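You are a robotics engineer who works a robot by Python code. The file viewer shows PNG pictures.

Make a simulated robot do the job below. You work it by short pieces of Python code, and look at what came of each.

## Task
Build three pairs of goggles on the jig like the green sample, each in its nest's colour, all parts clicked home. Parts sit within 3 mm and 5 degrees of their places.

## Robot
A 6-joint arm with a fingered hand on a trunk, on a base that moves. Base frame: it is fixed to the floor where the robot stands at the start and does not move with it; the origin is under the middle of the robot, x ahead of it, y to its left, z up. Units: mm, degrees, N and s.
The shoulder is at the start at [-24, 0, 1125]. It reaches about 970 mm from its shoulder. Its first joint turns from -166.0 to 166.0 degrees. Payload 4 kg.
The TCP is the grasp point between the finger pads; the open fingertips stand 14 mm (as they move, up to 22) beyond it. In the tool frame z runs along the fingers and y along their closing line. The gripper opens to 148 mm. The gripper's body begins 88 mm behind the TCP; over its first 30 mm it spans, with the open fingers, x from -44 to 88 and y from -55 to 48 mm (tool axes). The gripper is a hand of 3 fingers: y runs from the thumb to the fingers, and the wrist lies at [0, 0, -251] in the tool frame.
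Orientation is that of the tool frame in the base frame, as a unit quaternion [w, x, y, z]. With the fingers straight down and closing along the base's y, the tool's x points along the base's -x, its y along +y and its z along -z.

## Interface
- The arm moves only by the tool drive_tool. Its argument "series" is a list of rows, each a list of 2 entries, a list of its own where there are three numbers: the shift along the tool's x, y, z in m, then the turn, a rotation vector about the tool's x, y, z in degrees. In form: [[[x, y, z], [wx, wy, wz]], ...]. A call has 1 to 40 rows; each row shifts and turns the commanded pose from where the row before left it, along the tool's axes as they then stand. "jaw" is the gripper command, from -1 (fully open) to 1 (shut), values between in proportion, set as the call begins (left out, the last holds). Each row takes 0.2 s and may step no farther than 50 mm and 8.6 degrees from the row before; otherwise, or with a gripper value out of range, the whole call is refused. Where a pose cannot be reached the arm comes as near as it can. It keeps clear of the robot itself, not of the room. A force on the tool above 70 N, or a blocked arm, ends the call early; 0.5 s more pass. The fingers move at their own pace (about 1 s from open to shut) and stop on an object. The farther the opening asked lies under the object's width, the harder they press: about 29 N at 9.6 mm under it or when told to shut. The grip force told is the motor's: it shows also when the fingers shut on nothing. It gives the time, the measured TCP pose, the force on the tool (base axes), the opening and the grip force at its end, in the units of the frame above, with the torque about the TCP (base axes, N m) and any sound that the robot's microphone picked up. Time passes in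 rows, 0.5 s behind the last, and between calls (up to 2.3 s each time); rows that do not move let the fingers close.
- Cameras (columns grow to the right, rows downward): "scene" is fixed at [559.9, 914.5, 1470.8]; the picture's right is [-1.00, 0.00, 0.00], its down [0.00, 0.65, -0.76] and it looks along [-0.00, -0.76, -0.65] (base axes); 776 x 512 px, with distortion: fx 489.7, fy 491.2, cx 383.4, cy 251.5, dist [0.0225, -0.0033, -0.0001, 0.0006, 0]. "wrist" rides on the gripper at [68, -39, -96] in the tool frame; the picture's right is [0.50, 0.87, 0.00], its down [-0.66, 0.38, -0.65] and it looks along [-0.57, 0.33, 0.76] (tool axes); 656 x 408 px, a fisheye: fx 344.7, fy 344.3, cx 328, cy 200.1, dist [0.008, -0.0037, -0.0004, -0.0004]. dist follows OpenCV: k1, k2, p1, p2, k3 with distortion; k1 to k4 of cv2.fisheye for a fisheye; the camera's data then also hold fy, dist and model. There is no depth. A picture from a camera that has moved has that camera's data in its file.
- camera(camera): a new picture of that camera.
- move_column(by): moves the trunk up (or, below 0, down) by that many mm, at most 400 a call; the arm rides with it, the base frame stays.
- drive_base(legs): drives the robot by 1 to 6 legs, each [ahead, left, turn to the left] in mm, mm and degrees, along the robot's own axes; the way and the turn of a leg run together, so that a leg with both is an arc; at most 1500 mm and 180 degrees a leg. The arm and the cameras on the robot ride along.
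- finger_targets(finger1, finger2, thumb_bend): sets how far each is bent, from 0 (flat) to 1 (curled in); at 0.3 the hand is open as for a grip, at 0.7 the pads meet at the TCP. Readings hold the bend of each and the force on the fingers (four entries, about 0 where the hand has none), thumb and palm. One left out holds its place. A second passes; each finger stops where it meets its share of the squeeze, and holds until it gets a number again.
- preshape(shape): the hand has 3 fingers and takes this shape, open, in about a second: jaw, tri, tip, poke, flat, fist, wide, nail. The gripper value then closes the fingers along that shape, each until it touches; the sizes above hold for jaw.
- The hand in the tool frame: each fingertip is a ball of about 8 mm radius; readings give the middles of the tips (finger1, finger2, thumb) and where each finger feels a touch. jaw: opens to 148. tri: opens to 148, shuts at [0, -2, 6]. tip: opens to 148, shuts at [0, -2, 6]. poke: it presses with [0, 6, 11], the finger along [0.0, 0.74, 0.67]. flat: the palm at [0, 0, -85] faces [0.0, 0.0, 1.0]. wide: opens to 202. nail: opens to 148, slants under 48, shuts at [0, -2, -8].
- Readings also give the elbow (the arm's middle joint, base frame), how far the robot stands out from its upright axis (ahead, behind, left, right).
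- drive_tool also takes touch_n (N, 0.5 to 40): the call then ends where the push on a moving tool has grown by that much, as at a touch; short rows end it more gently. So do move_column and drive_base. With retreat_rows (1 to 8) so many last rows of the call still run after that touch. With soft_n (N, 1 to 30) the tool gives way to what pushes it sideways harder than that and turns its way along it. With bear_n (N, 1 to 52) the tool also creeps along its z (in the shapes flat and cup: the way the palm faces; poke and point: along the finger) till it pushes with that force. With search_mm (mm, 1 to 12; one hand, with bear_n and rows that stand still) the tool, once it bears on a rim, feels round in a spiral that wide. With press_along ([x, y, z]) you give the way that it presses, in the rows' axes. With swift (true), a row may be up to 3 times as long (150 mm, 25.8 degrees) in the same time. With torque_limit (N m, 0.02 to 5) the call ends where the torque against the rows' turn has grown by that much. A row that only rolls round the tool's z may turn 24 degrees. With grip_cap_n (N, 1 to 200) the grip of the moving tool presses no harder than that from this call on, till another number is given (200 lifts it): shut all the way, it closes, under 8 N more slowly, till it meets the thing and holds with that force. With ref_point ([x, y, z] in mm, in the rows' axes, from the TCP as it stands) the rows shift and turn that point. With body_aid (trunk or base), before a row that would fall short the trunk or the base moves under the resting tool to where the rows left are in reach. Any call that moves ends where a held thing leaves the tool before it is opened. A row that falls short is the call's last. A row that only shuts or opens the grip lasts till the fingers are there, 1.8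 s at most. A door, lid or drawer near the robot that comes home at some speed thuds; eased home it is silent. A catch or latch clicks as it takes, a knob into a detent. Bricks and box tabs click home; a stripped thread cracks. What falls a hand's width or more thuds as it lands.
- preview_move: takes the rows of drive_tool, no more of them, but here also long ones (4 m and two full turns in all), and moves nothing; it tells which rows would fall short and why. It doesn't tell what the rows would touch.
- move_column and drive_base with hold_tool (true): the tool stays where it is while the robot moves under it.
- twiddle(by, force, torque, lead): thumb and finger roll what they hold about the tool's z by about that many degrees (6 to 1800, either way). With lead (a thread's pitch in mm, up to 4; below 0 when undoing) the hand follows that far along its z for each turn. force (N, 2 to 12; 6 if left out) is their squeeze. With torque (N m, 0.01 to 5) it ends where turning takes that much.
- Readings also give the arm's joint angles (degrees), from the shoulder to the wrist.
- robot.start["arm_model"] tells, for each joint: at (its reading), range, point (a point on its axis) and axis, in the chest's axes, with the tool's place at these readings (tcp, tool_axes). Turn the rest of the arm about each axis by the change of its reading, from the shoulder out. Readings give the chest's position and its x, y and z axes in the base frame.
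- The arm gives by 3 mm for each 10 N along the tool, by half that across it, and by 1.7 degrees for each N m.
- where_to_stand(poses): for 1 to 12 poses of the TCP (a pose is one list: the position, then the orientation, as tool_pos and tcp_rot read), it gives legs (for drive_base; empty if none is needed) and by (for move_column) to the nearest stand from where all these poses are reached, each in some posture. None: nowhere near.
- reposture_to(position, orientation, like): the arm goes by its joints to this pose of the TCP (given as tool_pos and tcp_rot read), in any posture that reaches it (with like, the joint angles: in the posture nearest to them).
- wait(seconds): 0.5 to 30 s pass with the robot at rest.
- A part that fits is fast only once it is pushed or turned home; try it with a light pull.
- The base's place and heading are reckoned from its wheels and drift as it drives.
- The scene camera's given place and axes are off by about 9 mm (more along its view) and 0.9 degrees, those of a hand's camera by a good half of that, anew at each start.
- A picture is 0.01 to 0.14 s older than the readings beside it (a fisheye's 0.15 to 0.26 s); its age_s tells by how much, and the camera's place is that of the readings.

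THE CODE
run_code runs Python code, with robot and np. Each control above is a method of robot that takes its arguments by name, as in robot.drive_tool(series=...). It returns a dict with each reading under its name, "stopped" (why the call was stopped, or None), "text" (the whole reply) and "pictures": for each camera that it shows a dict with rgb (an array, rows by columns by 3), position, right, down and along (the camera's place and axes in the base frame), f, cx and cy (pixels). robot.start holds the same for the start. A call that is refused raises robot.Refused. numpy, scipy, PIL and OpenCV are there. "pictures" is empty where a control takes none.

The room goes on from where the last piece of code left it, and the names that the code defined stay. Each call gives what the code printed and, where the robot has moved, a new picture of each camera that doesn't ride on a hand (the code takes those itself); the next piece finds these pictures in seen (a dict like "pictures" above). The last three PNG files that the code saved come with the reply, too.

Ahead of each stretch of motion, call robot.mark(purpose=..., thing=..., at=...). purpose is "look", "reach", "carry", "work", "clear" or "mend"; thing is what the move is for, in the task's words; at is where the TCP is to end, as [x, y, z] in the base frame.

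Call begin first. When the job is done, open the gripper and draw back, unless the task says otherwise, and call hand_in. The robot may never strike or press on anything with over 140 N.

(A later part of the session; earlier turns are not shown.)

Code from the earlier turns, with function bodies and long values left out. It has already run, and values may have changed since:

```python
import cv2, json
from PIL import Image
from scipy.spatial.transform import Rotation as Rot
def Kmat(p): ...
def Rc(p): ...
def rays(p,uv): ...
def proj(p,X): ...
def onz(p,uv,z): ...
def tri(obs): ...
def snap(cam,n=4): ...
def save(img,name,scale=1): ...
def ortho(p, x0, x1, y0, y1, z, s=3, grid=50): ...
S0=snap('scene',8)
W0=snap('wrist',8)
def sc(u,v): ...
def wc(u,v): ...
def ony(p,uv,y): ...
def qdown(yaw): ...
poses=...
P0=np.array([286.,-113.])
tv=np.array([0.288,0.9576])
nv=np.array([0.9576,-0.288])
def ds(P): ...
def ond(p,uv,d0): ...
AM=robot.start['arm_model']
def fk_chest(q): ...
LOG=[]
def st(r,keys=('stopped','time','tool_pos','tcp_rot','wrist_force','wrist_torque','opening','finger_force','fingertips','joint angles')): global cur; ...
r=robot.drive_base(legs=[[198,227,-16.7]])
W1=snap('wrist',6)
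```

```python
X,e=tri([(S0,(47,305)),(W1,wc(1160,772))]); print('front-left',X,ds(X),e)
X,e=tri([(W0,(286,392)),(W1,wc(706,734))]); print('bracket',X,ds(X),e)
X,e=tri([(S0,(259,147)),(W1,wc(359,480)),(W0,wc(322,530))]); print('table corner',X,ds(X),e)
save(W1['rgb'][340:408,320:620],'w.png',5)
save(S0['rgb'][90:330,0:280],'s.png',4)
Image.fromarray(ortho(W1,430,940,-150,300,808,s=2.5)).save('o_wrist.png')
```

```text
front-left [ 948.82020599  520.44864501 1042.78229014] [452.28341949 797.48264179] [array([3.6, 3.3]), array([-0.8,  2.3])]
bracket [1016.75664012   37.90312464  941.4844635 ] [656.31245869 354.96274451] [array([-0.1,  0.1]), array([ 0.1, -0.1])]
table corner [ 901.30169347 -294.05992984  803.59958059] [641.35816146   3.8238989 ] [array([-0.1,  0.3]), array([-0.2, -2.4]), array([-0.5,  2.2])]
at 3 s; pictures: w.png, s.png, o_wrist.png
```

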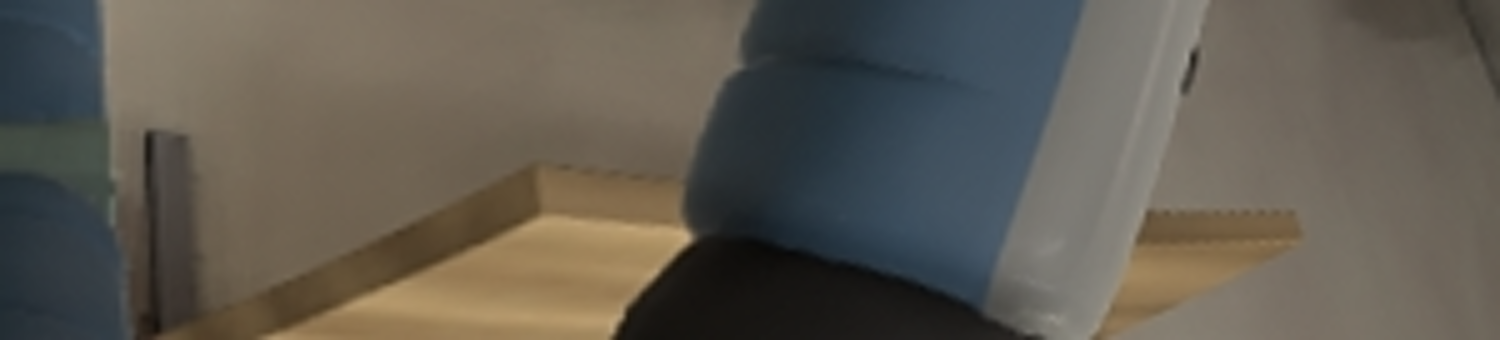

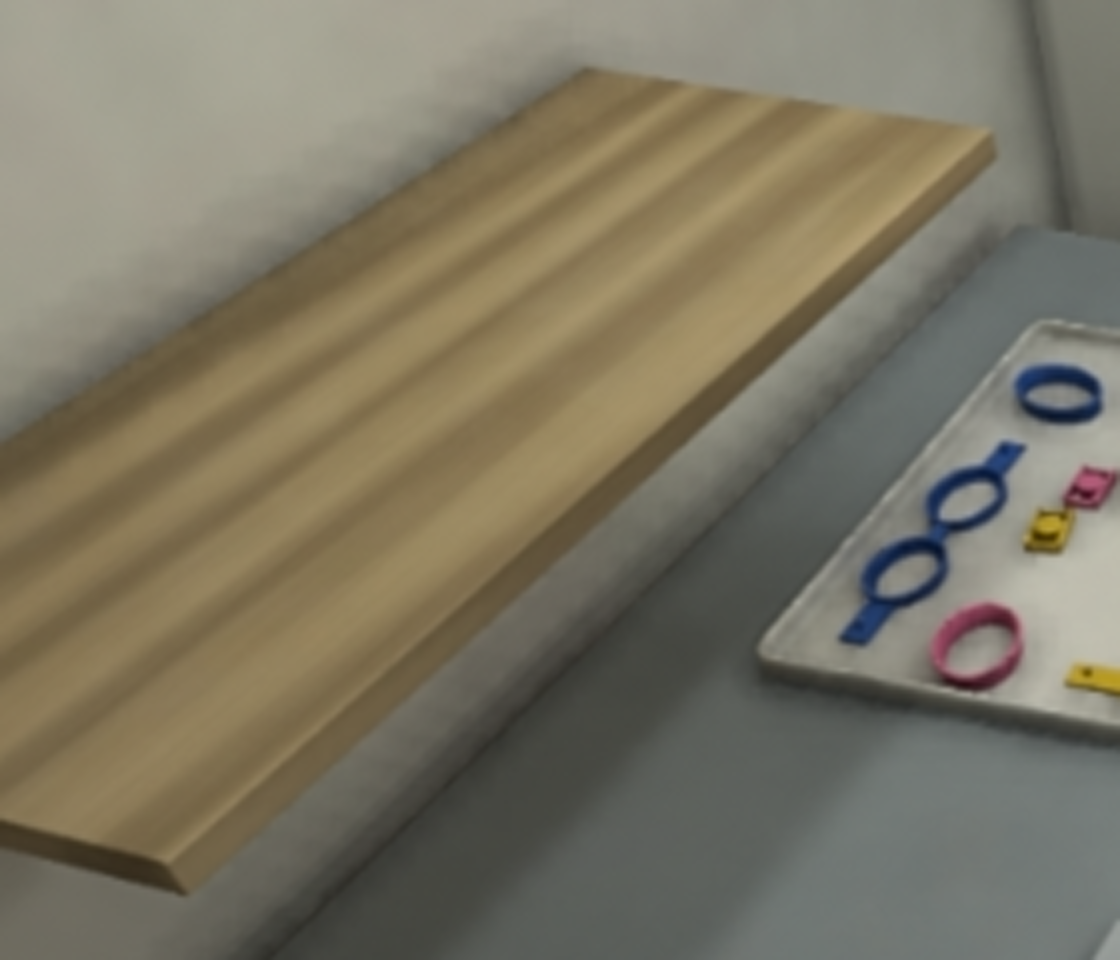

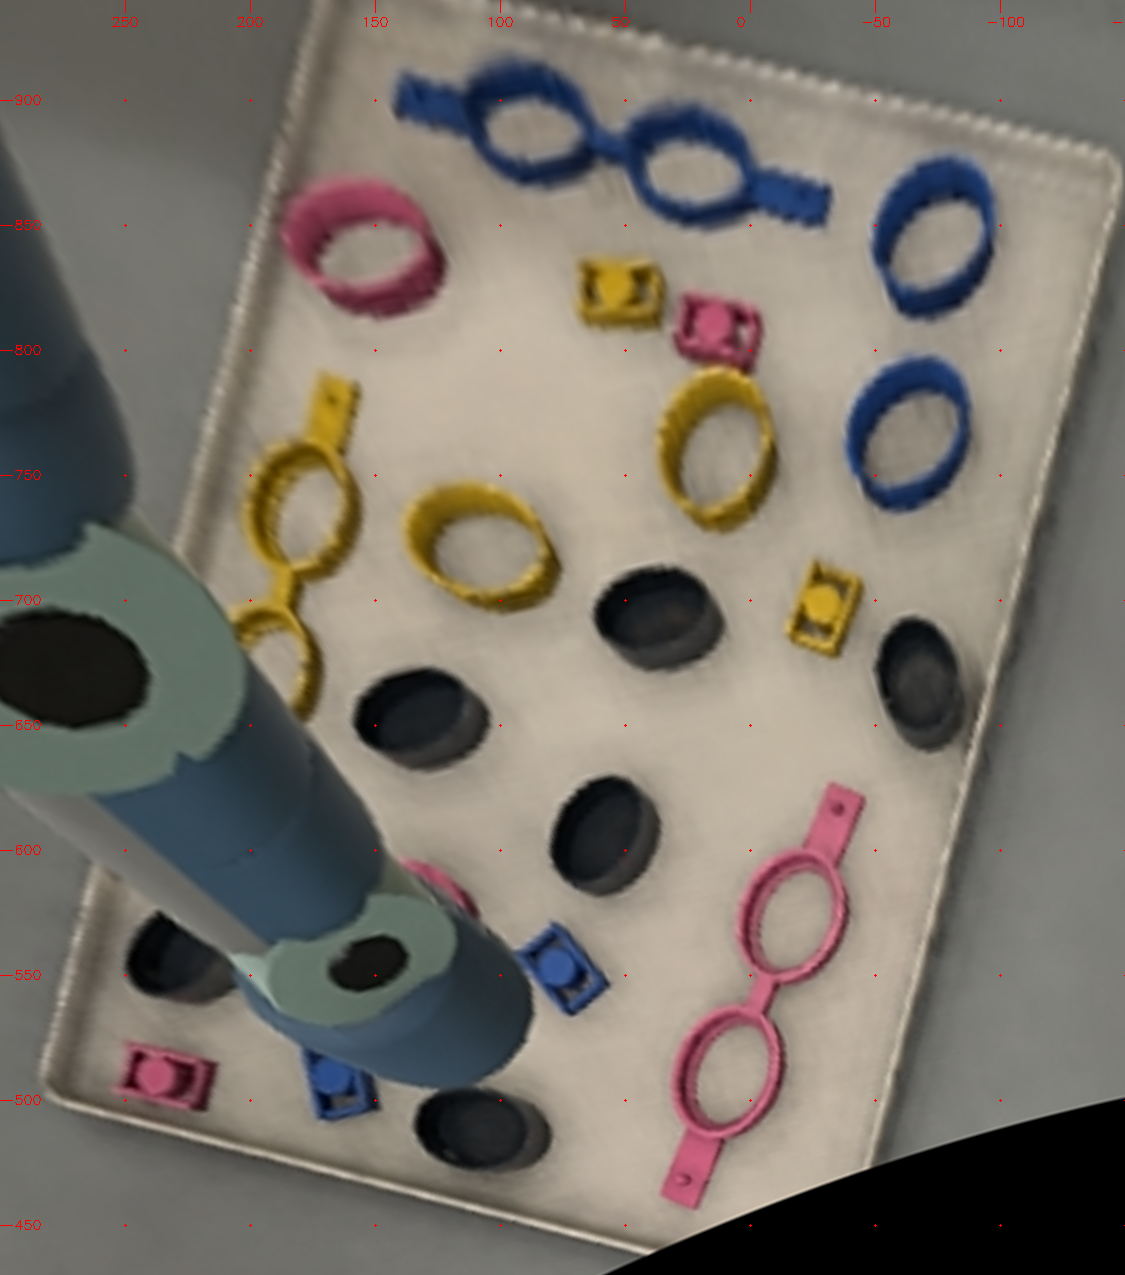

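```python
def a_(u,v): return ((u+.5)/4-.5,90+(v+.5)/4-.5)
def b_(u,v): return (320+(u+.5)/5-.5,340+(v+.5)/5-.5)
for n,a,b in [('FR top',a_(990,128),b_(540,213)),('FR bot',a_(997,155),b_(537,165)),('FL top',a_(168,860),b_(1303,236)),('FL bot',a_(188,893),b_(1297,211))]:
    X,e=tri([(S0,a),(W1,b)]); print(n,np.round(X),np.round(ds(X)),e)
W1b=snap('wrist',12); W1['rgb']=(W1['rgb']*6+W1b['rgb']*12)/18
save(W1['rgb'][0:200,320:620],'w.png',5)
S1=snap('scene',16)
save(S1['rgb'][320:445,220:320],'s.png',9)
save(S1['rgb'][0:100,330:460],'h.png',8)
```

```text
FR top [ 812.   63. 1049.] [453. 320.] [array([1.4, 2.3]), array([-1.3,  3.6])]
FR bot [ 811.   63. 1036.] [452. 320.] [array([1.3, 2.1]), array([-1.2,  3.3])]
FL top [ 951.  523. 1046.] [454. 801.] [array([4.2, 3.9]), array([-0.9,  2.7])]
FL bot [ 951.  524. 1033.] [453. 802.] [array([4. , 3.6]), array([-0.9,  2.5])]
at 3 s; pictures: w.png, s.png, h.png
```

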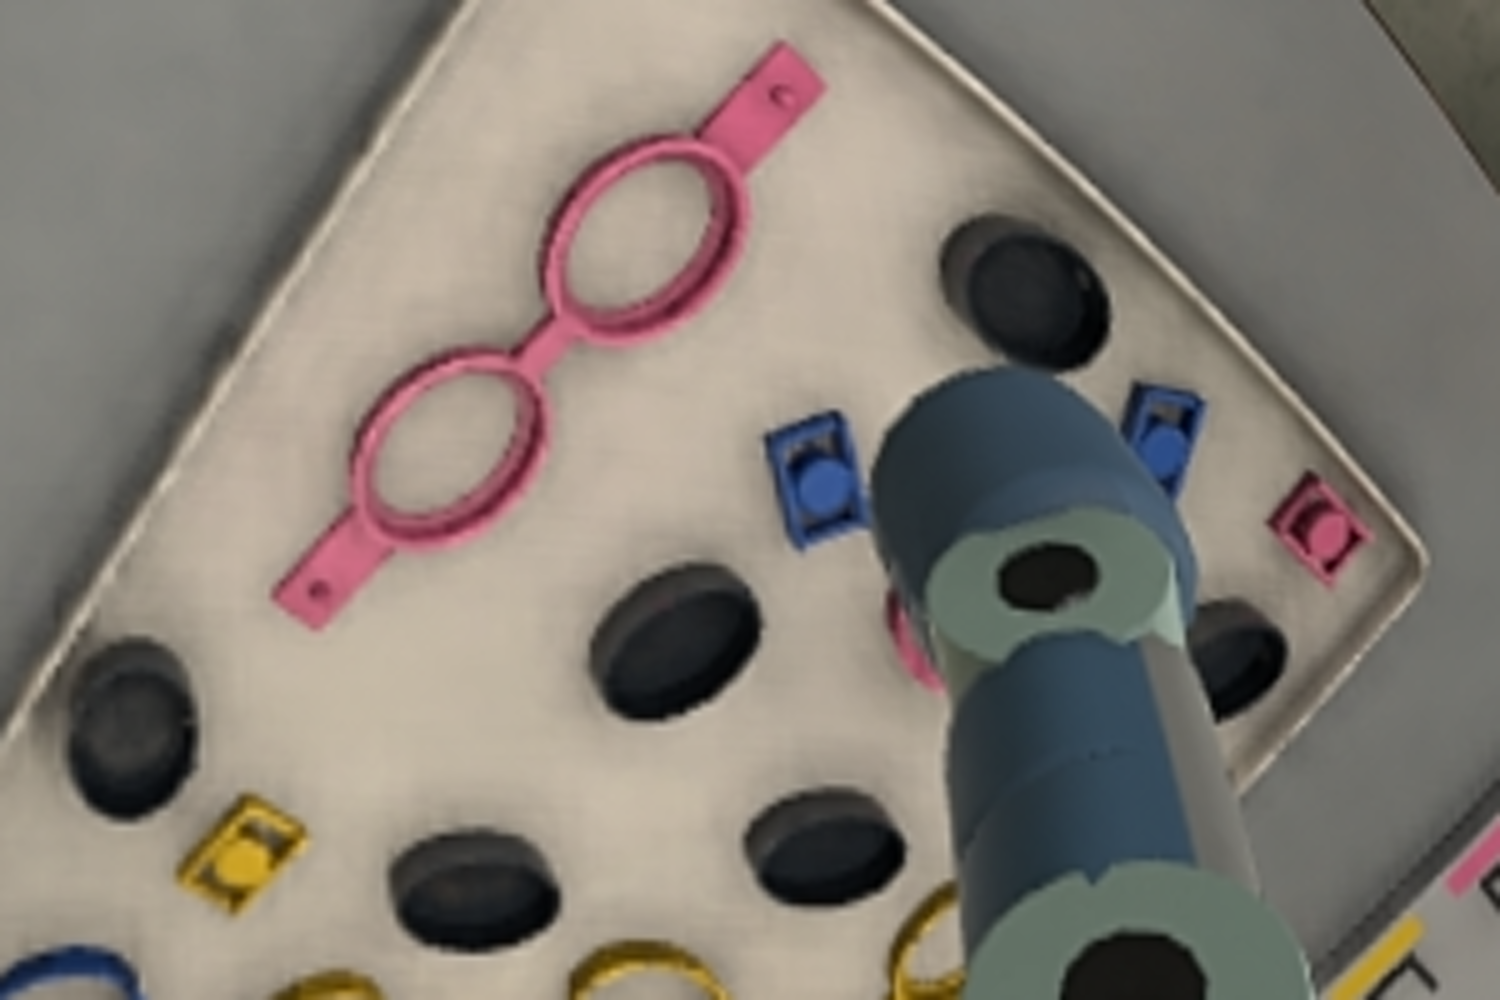

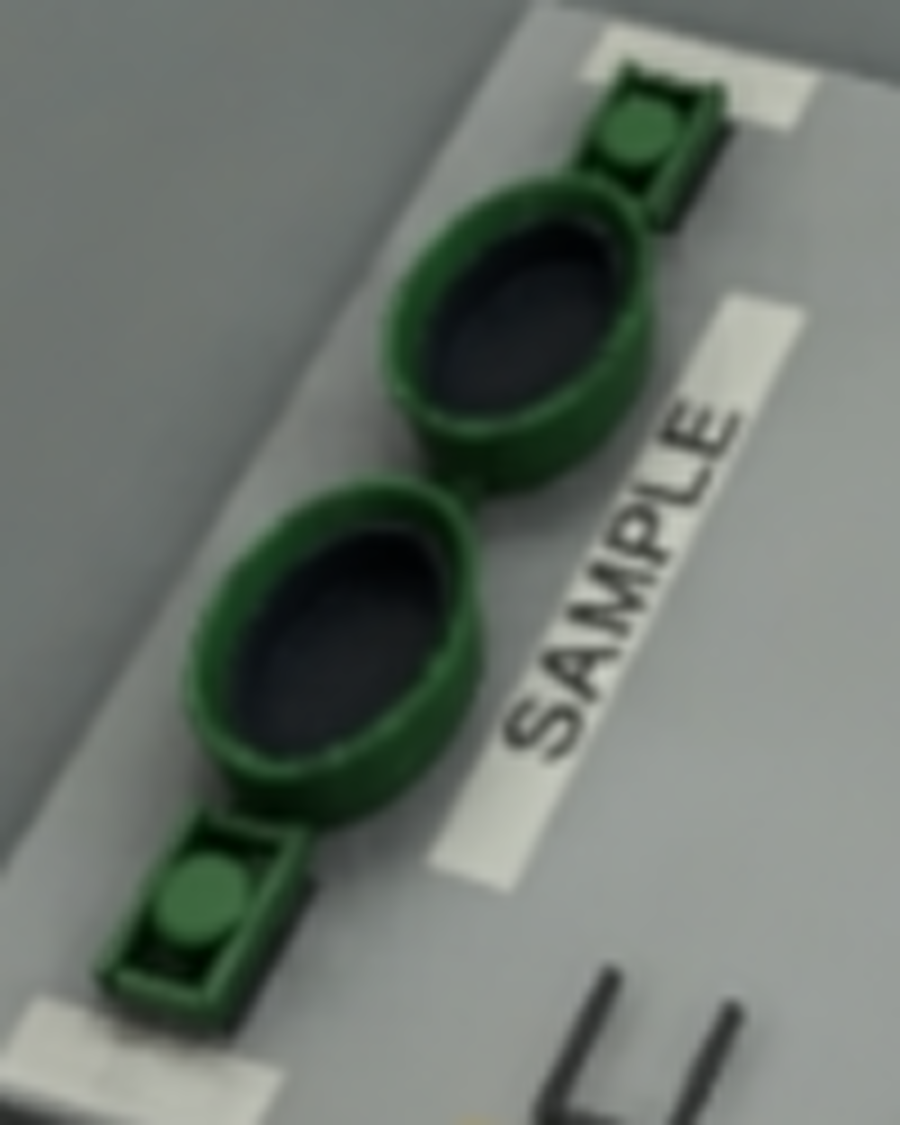

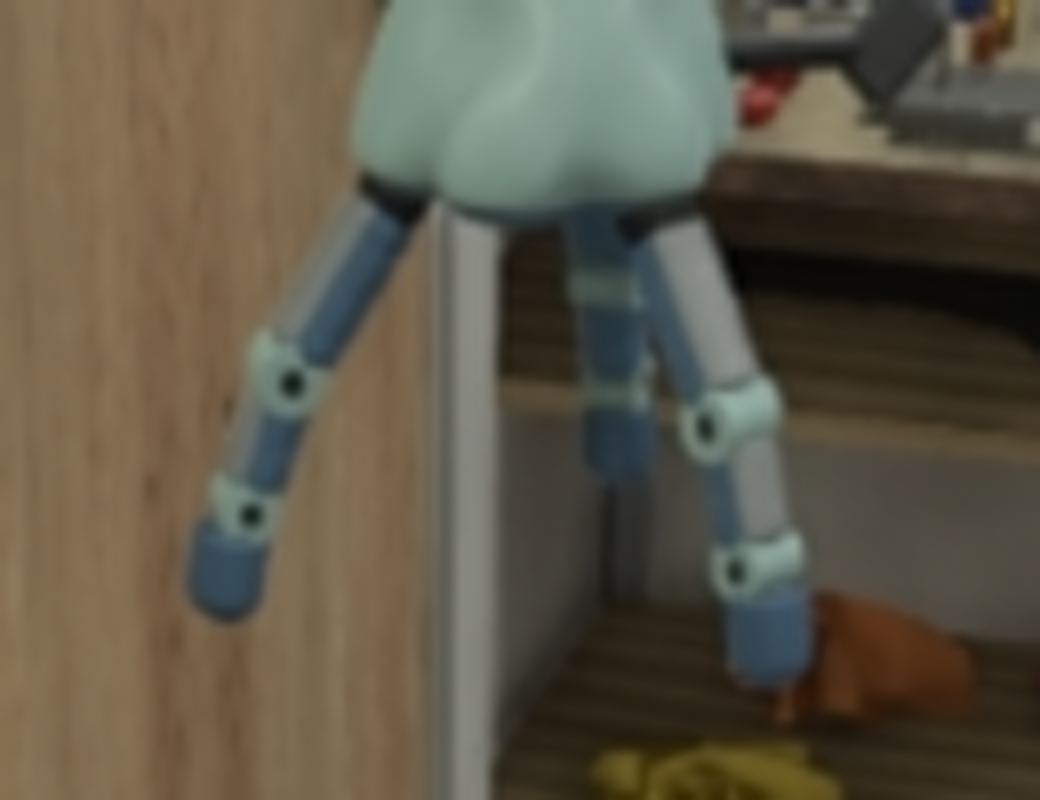

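```python
from scipy.interpolate import CubicSpline, PchipInterpolator
from scipy.spatial.transform import Slerp
def q2R(q): return Rot.from_quat([q[1],q[2],q[3],q[0]]).as_matrix()
def R2q(R):
    q=Rot.from_matrix(R).as_quat(); return [q[3],q[0],q[1],q[2]]
def Rz(a): return Rot.from_euler('z',a,degrees=True).as_matrix()
RD=np.diag([-1.,1,-1])
def Rdown(yaw): return Rz(yaw)@RD
def yaw_of(R): return np.degrees(np.arctan2(-R[0,1],R[1,1]))
def jaw_of(op): return float(np.clip(1-2*op/148,-1,1))
def pose(): return np.array(cur['tool_pos'],float), q2R(cur['tcp_rot'])
def rows_from(poses,p,R):
    rows=[]
    for p2,R2 in poses:
        rows.append([list(map(float,R.T@(p2-p)/1000)),list(map(float,np.degrees(Rot.from_matrix(R.T@R2).as_rotvec())))])
        p,R=p2,R2
    return rows
def path(wps,p0,R0,step=40,astep=8,rnd=25,endstep=None):
    """polyline through wps [(p,R)] with rounded corners, eased ends"""
    P=[p0]+[np.array(w[0],float) for w in wps]; Rs=[R0]+[w[1] for w in wps]
    # dense samples with unwrapped rotation increments
    dp=[];dq=[];u=[0]
    for i in range(len(P)-1):
        L=np.linalg.norm(P[i+1]-P[i]); rv=Rot.from_matrix(Rs[i+1]@Rs[i].T).as_rotvec()
        u.append(u[-1]+max(L/step,np.degrees(np.linalg.norm(rv))/astep,1e-3))
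    u=np.array(u); N=600; uu=np.linspace(0,u[-1],N)
    PP=np.stack([np.interp(uu,u,[p[k] for p in P]) for k in range(3)],1)
    QQ=Slerp(u,Rot.from_matrix(np.array(Rs)))(uu).as_quat()
    for i in range(1,N):
        if QQ[i]@QQ[i-1]<0: QQ[i]*=-1
    if len(P)>2 and rnd>0:
        w=int(min(N//2-1,max(1,rnd/step/u[-1]*N)))
        def sm(A):
            E=np.concatenate([2*A[0]-A[w:0:-1],A,2*A[-1]-A[-2:-w-2:-1]])
            return np.stack([np.convolve(E[:,k],np.ones(2*w+1)/(2*w+1),'valid') for k in range(A.shape[1])],1)
        PP=sm(PP); QQ=sm(QQ)
    n=max(2,int(np.ceil(u[-1]+1.2)))
    wts=np.ones(n); wts[0]=.55; wts[-1]=.4 if endstep is None else endstep
    if n>3: wts[-2]=.85
    f=np.cumsum(wts)/wts.sum()
    out=[]
    for x in f:
        j=x*(N-1); i=min(int(j),N-2); a=j-i
        out.append((PP[i]*(1-a)+PP[i+1]*a,Rot.from_quat(QQ[i]*(1-a)+QQ[i+1]*a).as_matrix()))
    out[-1]=(P[-1],Rs[-1])
    return out
def go(wps,opening=None,step=40,astep=8,rnd=25,check=False,**kw):
    p,R=pose(); ps=path(wps,p,R,step,astep,rnd); rows=rows_from(ps,p,R)
    if check:
        print(len(rows),robot.preview_move(series=rows)['text']); return ps
    if opening is not None: kw['jaw']=jaw_of(opening)
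    r=robot.drive_tool(series=rows,**kw); st(r)
    p,R=pose(); print('   err',np.round(p-wps[-1][0],1),np.round(np.degrees(Rot.from_matrix(R@wps[-1][1].T).as_rotvec()),2),'yaw',round(yaw_of(R),2))
    return r
VIEWS={}
def look(name,n=5,show=2):
    p=snap('wrist',n); p['tp'],p['tR']=pose(); p['tips']=np.array(cur['fingertips']); VIEWS[name]=p
    if show: save(p['rgb'],name+'.png',show)
    return p
W1['tp'],W1['tR']=pose(); W1['tips']=np.array(cur['fingertips']); VIEWS['v1']=W1
wp=[(np.array([635,125,945.]),Rdown(-14))]
go(wp,check=True)
robot.mark(purpose='reach',thing='yellow frame',at=[672,192,818])
go(wp,opening=90)
look('v2'); print(cur['text'])
```

```text
9 every row is in reach
fingertips at the last pose, as now bent (base frame): [[574.0, 182.0, 941.0], [712.0, 147.0, 941.0], [613.0, 45.0, 940.0]]
stopped: None | time: 4.7 | tool_pos: [632.2, 125.8, 947.5] | tcp_rot: [-0.001, 0.124, 0.992, 0.0] | wrist_force: [-0.7, 0.3, -1.0] | wrist_torque: [0.05, 0.01, -0.02] | opening: 89.7 | finger_force: 0.0 | fingertips: [[45.4, 25.7, 6.4], [-46.0, 26.3, 6.9], [-0.5, -52.9, 5.7]] | joint angles: [-6.9, 18.4, 0.0, 115.7, -1.5, 38.4, -84.4]
   EXTRA {"joints allow a turn about the tool's z of": [250.0, -80.0]}
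   err [-2.8  0.8  2.5] [ 0.01  0.11 -0.25] yaw -14.25
time: 4.7
tool_pos: [632.2, 125.8, 947.5]
tcp_rot: [-0.001, 0.124, 0.992, 0.0]
wrist_force: [-0.7, 0.3, -1.0]
wrist_torque: [0.05, 0.01, -0.02]
opening: 89.7
finger_force: 0.0
shape: jaw
bend: [0.46, 0.46, 0.45]
finger forces: [0.0, 0.1, 0.0, 0.0, 0.0, 0.1]
fingertips: [[45.4, 25.7, 6.4], [-46.0, 26.3, 6.9], [-0.5, -52.9, 5.7]]
joint angles: [-6.9, 18.4, 0.0, 115.7, -1.5, 38.4, -84.4]
elbow: [388.9, 163.0, 1443.8]
joints allow a turn about the tool's z of: [250.0, -80.0]
trunk travel left (down, up): [-275.0, 42.0]
robot x, y, heading: [221.0, 197.7, -16.7]
stands out: [487.0, 278.0, 342.0, 260.0]
chest position: [167.9, 211.7, 1129.3]
chest axes: [[0.9499, -0.2831, -0.1323], [0.2856, 0.9584, 0.0], [0.1267, -0.0378, 0.9912]]
at 5 s; pictures: scene, v2.png
```

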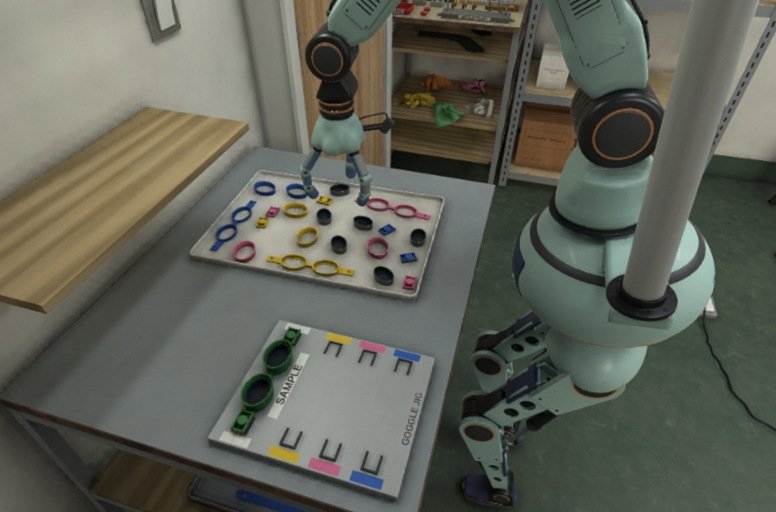

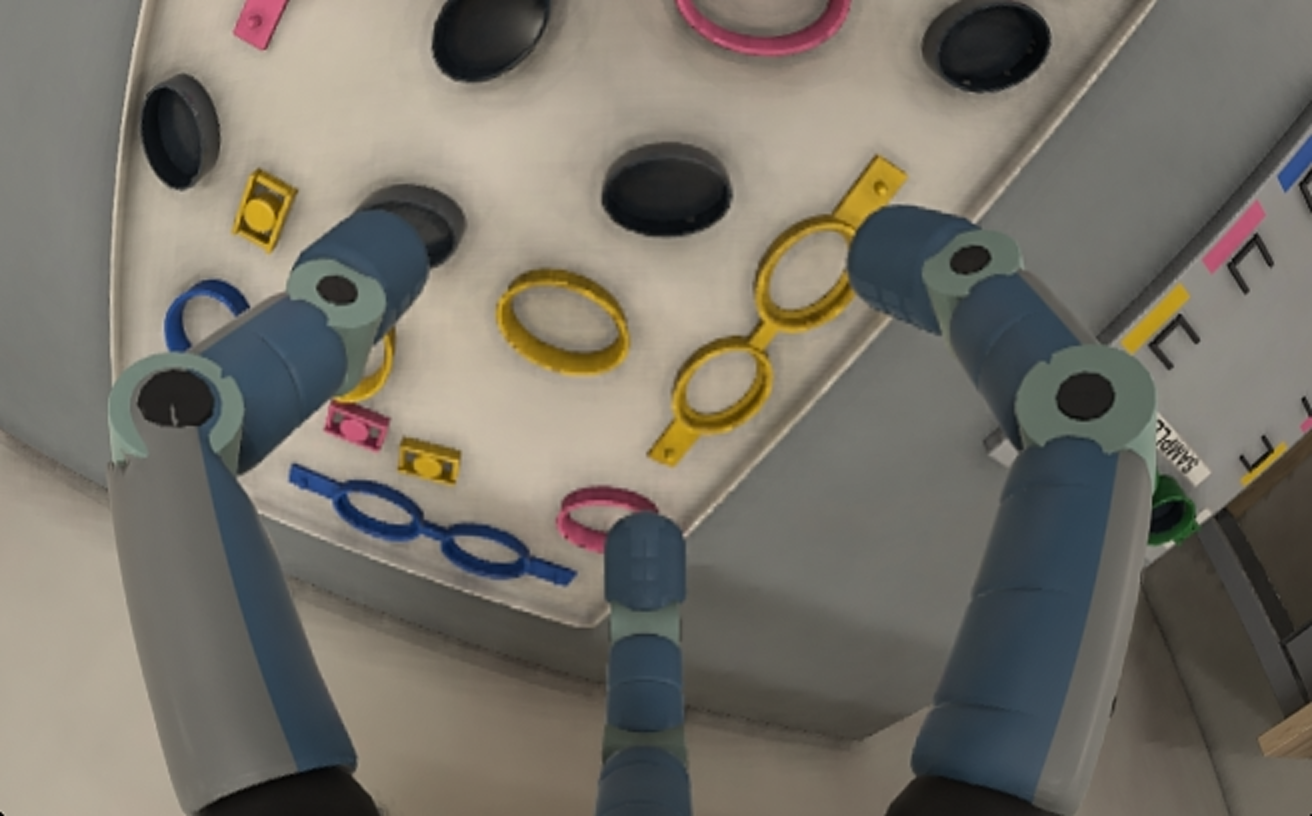

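```python
W0['tp'],W0['tR']=np.array(robot.start['tool_pos']),q2R(robot.start['tcp_rot'])
for p in (W0,W1,VIEWS['v2']):
    print(np.round(p['tR'].T@(p['position']-p['tp']),2),np.round(p['tR'].T@Rc(p),4).T.tolist(),p['position'])
print(robot.camera(camera='wrist')['text'])
print(robot.preview_move(series=[[[0,0,0],[0,0,0]]])['text'])
S2=snap('scene',8)
save(S2['rgb'][0:220,270:420],'h.png',5)
save(VIEWS['v2']['rgb'][60:290,230:480],'w.png',5)
save(VIEWS['v2']['rgb'][20:150,50:190],'w2.png',8)
```

```text
[ 67.48 -39.17 -94.8 ] [[0.4974, 0.8675, -0.0], [-0.6565, 0.3764, -0.6538], [-0.5671, 0.3252, 0.7567]] [ 315.8 -259.8 1174.7]
[ 68.05 -40.35 -96.94] [[0.4998, 0.8661, -0.003], [-0.6573, 0.3771, -0.6526], [-0.564, 0.3281, 0.7577]] [ 450.6 -143.1 1176.1]
[ 68.56 -39.16 -95.45] [[0.5011, 0.8654, 0.0001], [-0.6544, 0.379, -0.6543], [-0.5663, 0.3279, 0.7562]] [ 556.3  104.7 1043.1]
taken
every row is in reach
fingertips at the last pose, as now bent (base frame): [[596.0, 161.0, 941.0], [684.0, 139.0, 941.0], [620.0, 73.0, 940.0]]
at 5 s; pictures: scene, h.png, w.png, w2.png
```

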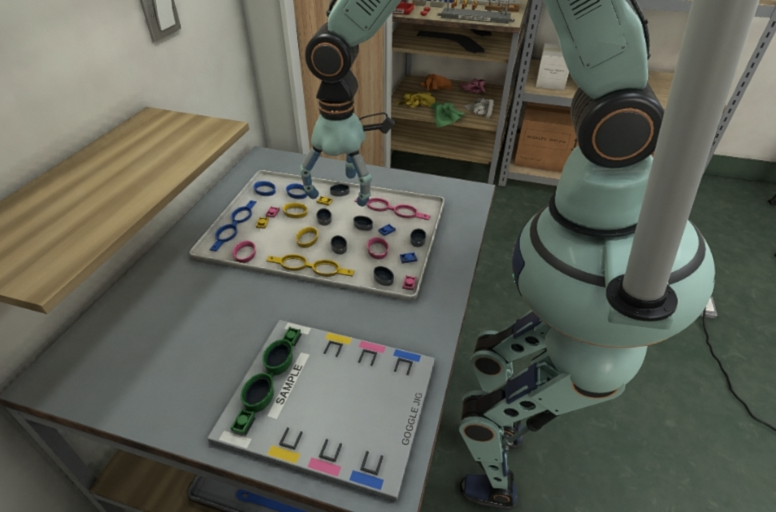

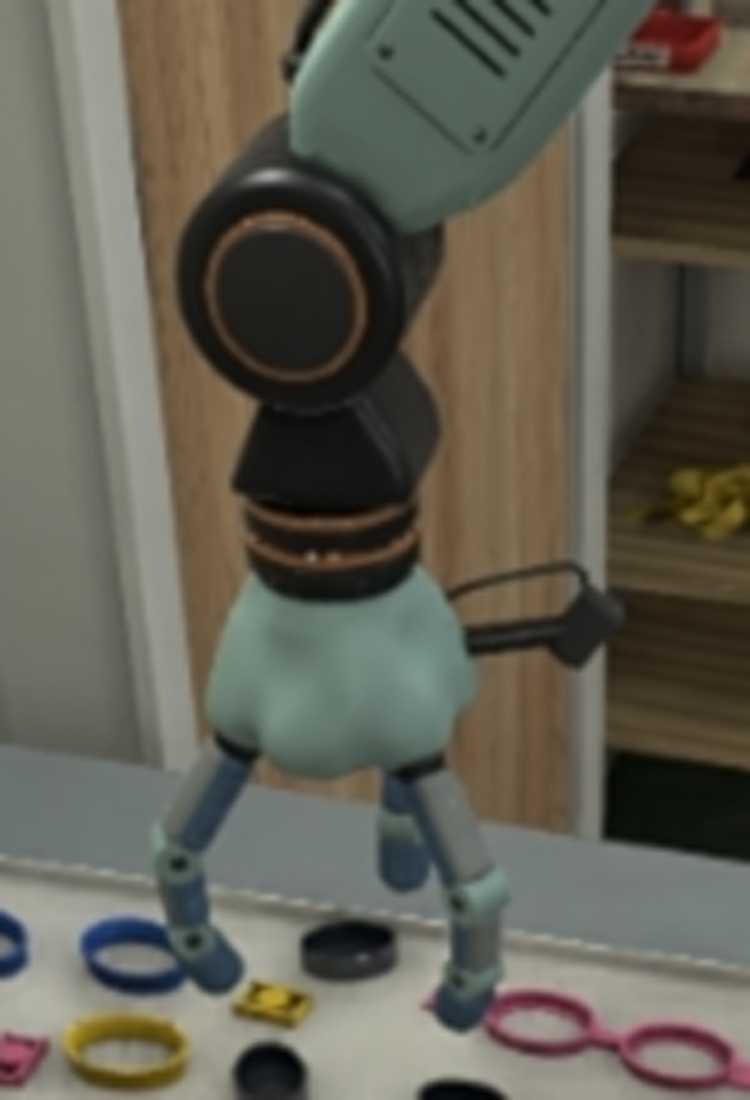

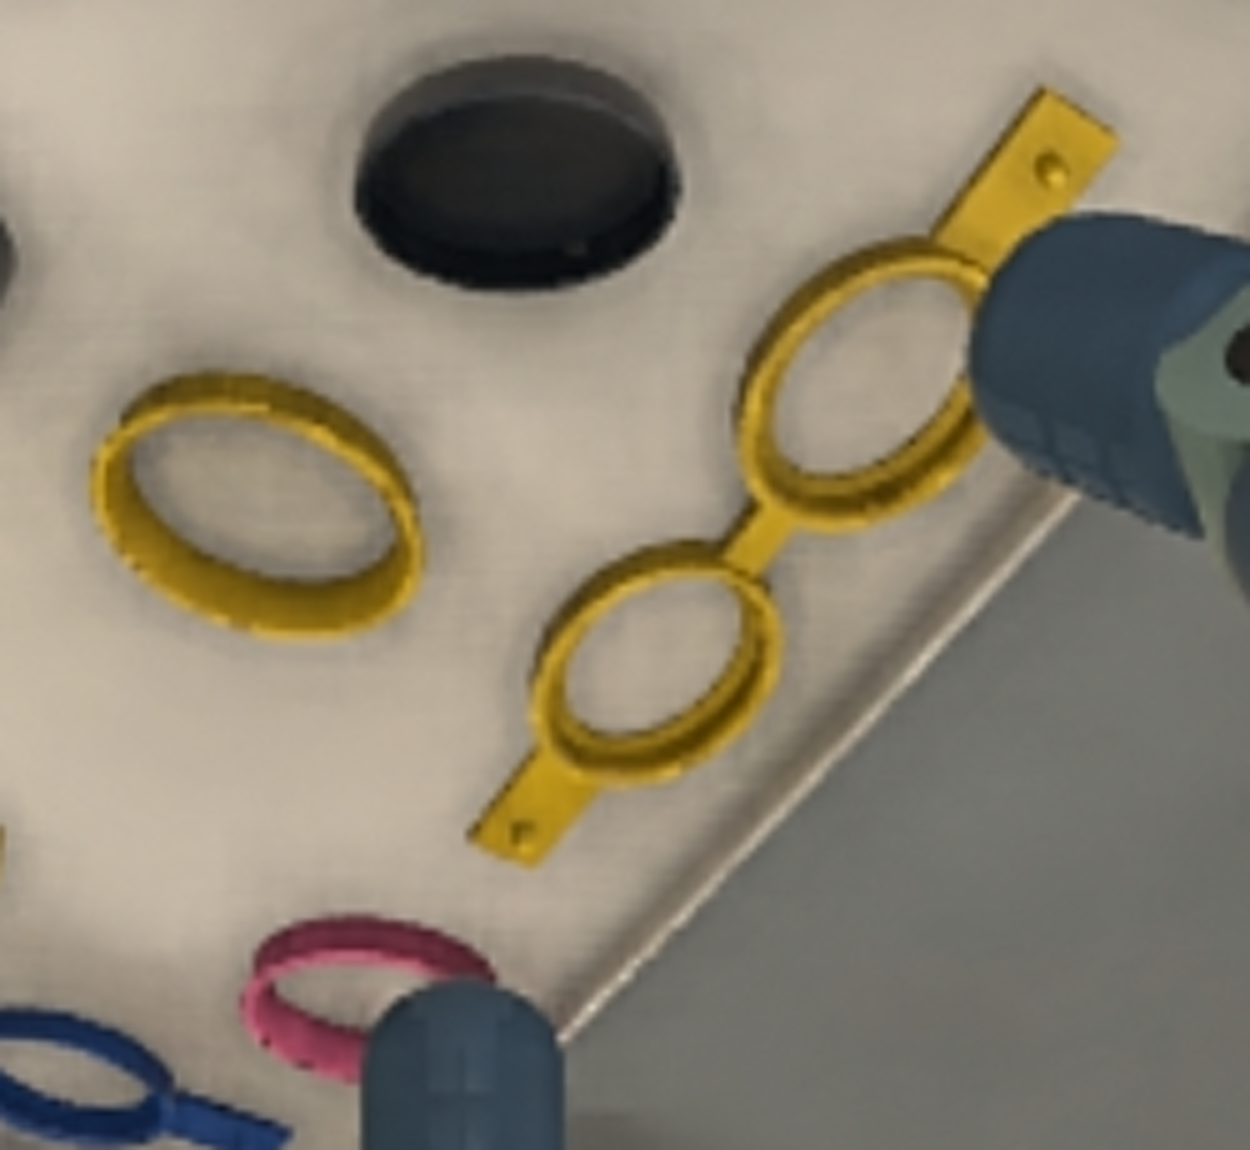

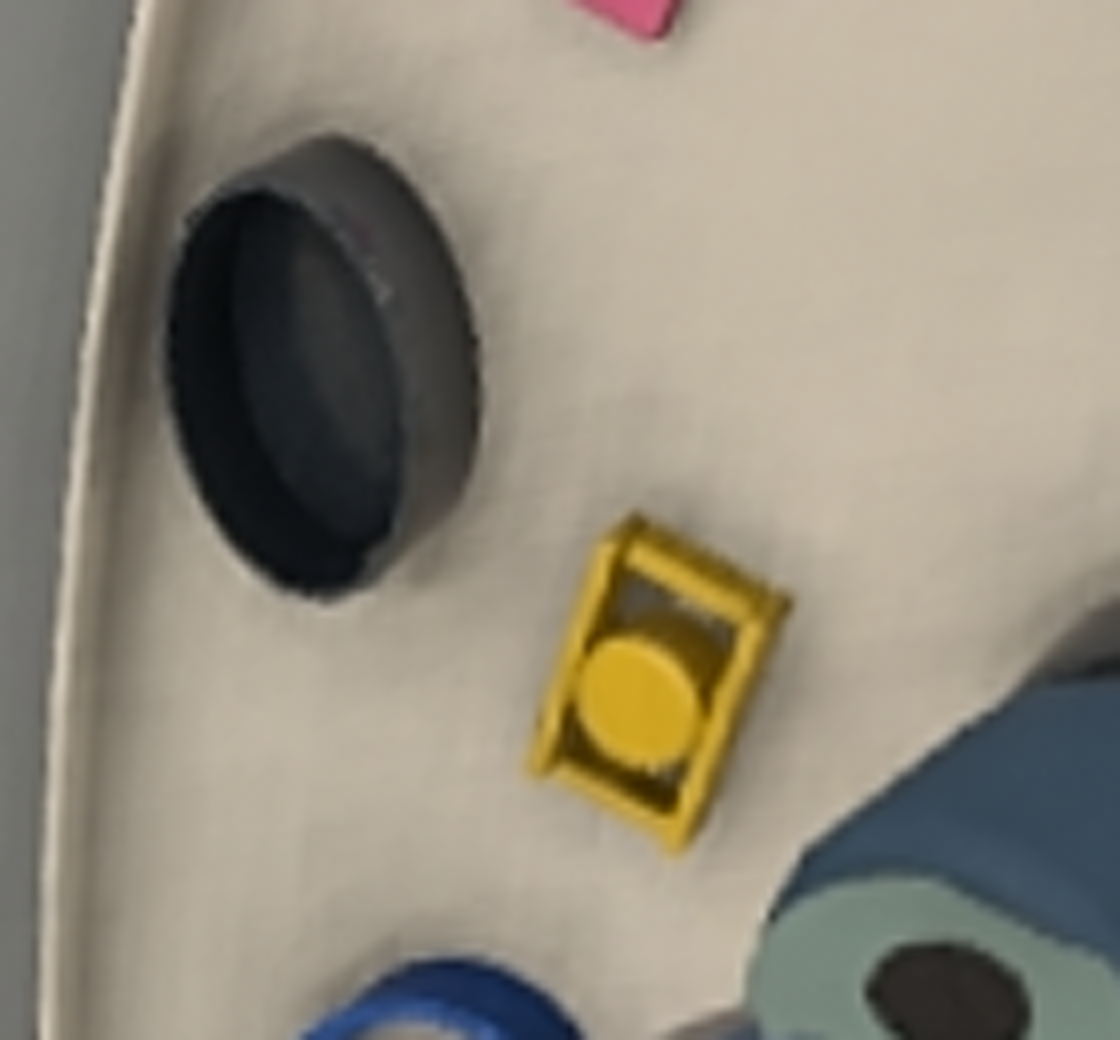

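```python
# nominal camera in tool
al=np.array([-0.566,0.327,0.7568]); 
ang=np.radians(-30); rad=np.array([np.cos(ang),np.sin(ang),0])
tz=0.7567; th=np.sqrt(1-tz**2)
al=-rad*th+np.array([0,0,tz]); ri=np.array([0.5,np.sqrt(3)/2,0]); dn=np.cross(al,ri)
RN=np.array([ri,dn,al]).T; TN=np.array([68.0,-39.3,-95.7]); print(RN.T)
def camtool(p,cal=np.zeros(6)):
    q=dict(p); R=Rot.from_rotvec(np.radians(cal[3:])).as_matrix()@RN
    q['position']=TN+cal[:3]; q['right'],q['down'],q['along']=R.T; return q
def ballrim(c,cam,r=8,n=60):
    d=c-cam; L=np.linalg.norm(d); d=d/L; a=np.cross(d,[0,0,1.]); a/=np.linalg.norm(a); b=np.cross(d,a)
    t=np.linspace(0,2*np.pi,n); rr=r*np.sqrt(1-(r/L)**2)
    return c-d*r*r/L+rr*(np.outer(np.cos(t),a)+np.outer(np.sin(t),b))
def overlay(p,curves,name,roi=None,s=3,cols=None,gamma=1.0):
    x0,y0,x1,y1=roi if roi is not None else (0,0,p['rgb'].shape[1],p['rgb'].shape[0])
    x0=max(0,int(x0));y0=max(0,int(y0));x1=int(x1);y1=int(y1)
    a=np.clip(255*(np.clip(p['rgb'][y0:y1,x0:x1],0,255)/255)**gamma,0,255).astype(np.uint8); a=cv2.resize(a,None,fx=s,fy=s,interpolation=cv2.INTER_CUBIC)
    for i,c in enumerate(curves):
        pts=np.round(((np.array(c)-[x0,y0]+.5)*s-.5)*16).astype(np.int32); col=(255,0,0) if cols is None else cols[i%len(cols)]
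        if len(pts)>1 and not getattr(overlay,'dots',False): cv2.polylines(a,[pts],False,col,1,cv2.LINE_AA,4)
        else:
            for q in pts: cv2.circle(a,tuple(int(v) for v in q),16,col,-1,cv2.LINE_AA,4)
    if name: Image.fromarray(a).save(name)
    return a
for n in ('v1','v2'):
    p=VIEWS[n]; c=camtool(p)
    overlay(p,[proj(c,ballrim(t,c['position'])) for t in p['tips']],n+'.png',(60,60,600,340),s=3)
```

```text
[[ 0.5         0.8660254   0.        ]
 [-0.65532142  0.37835    -0.65376227]
 [-0.56617474  0.32688114  0.7567    ]]
at 5 s; pictures: v1.png, v2.png
```

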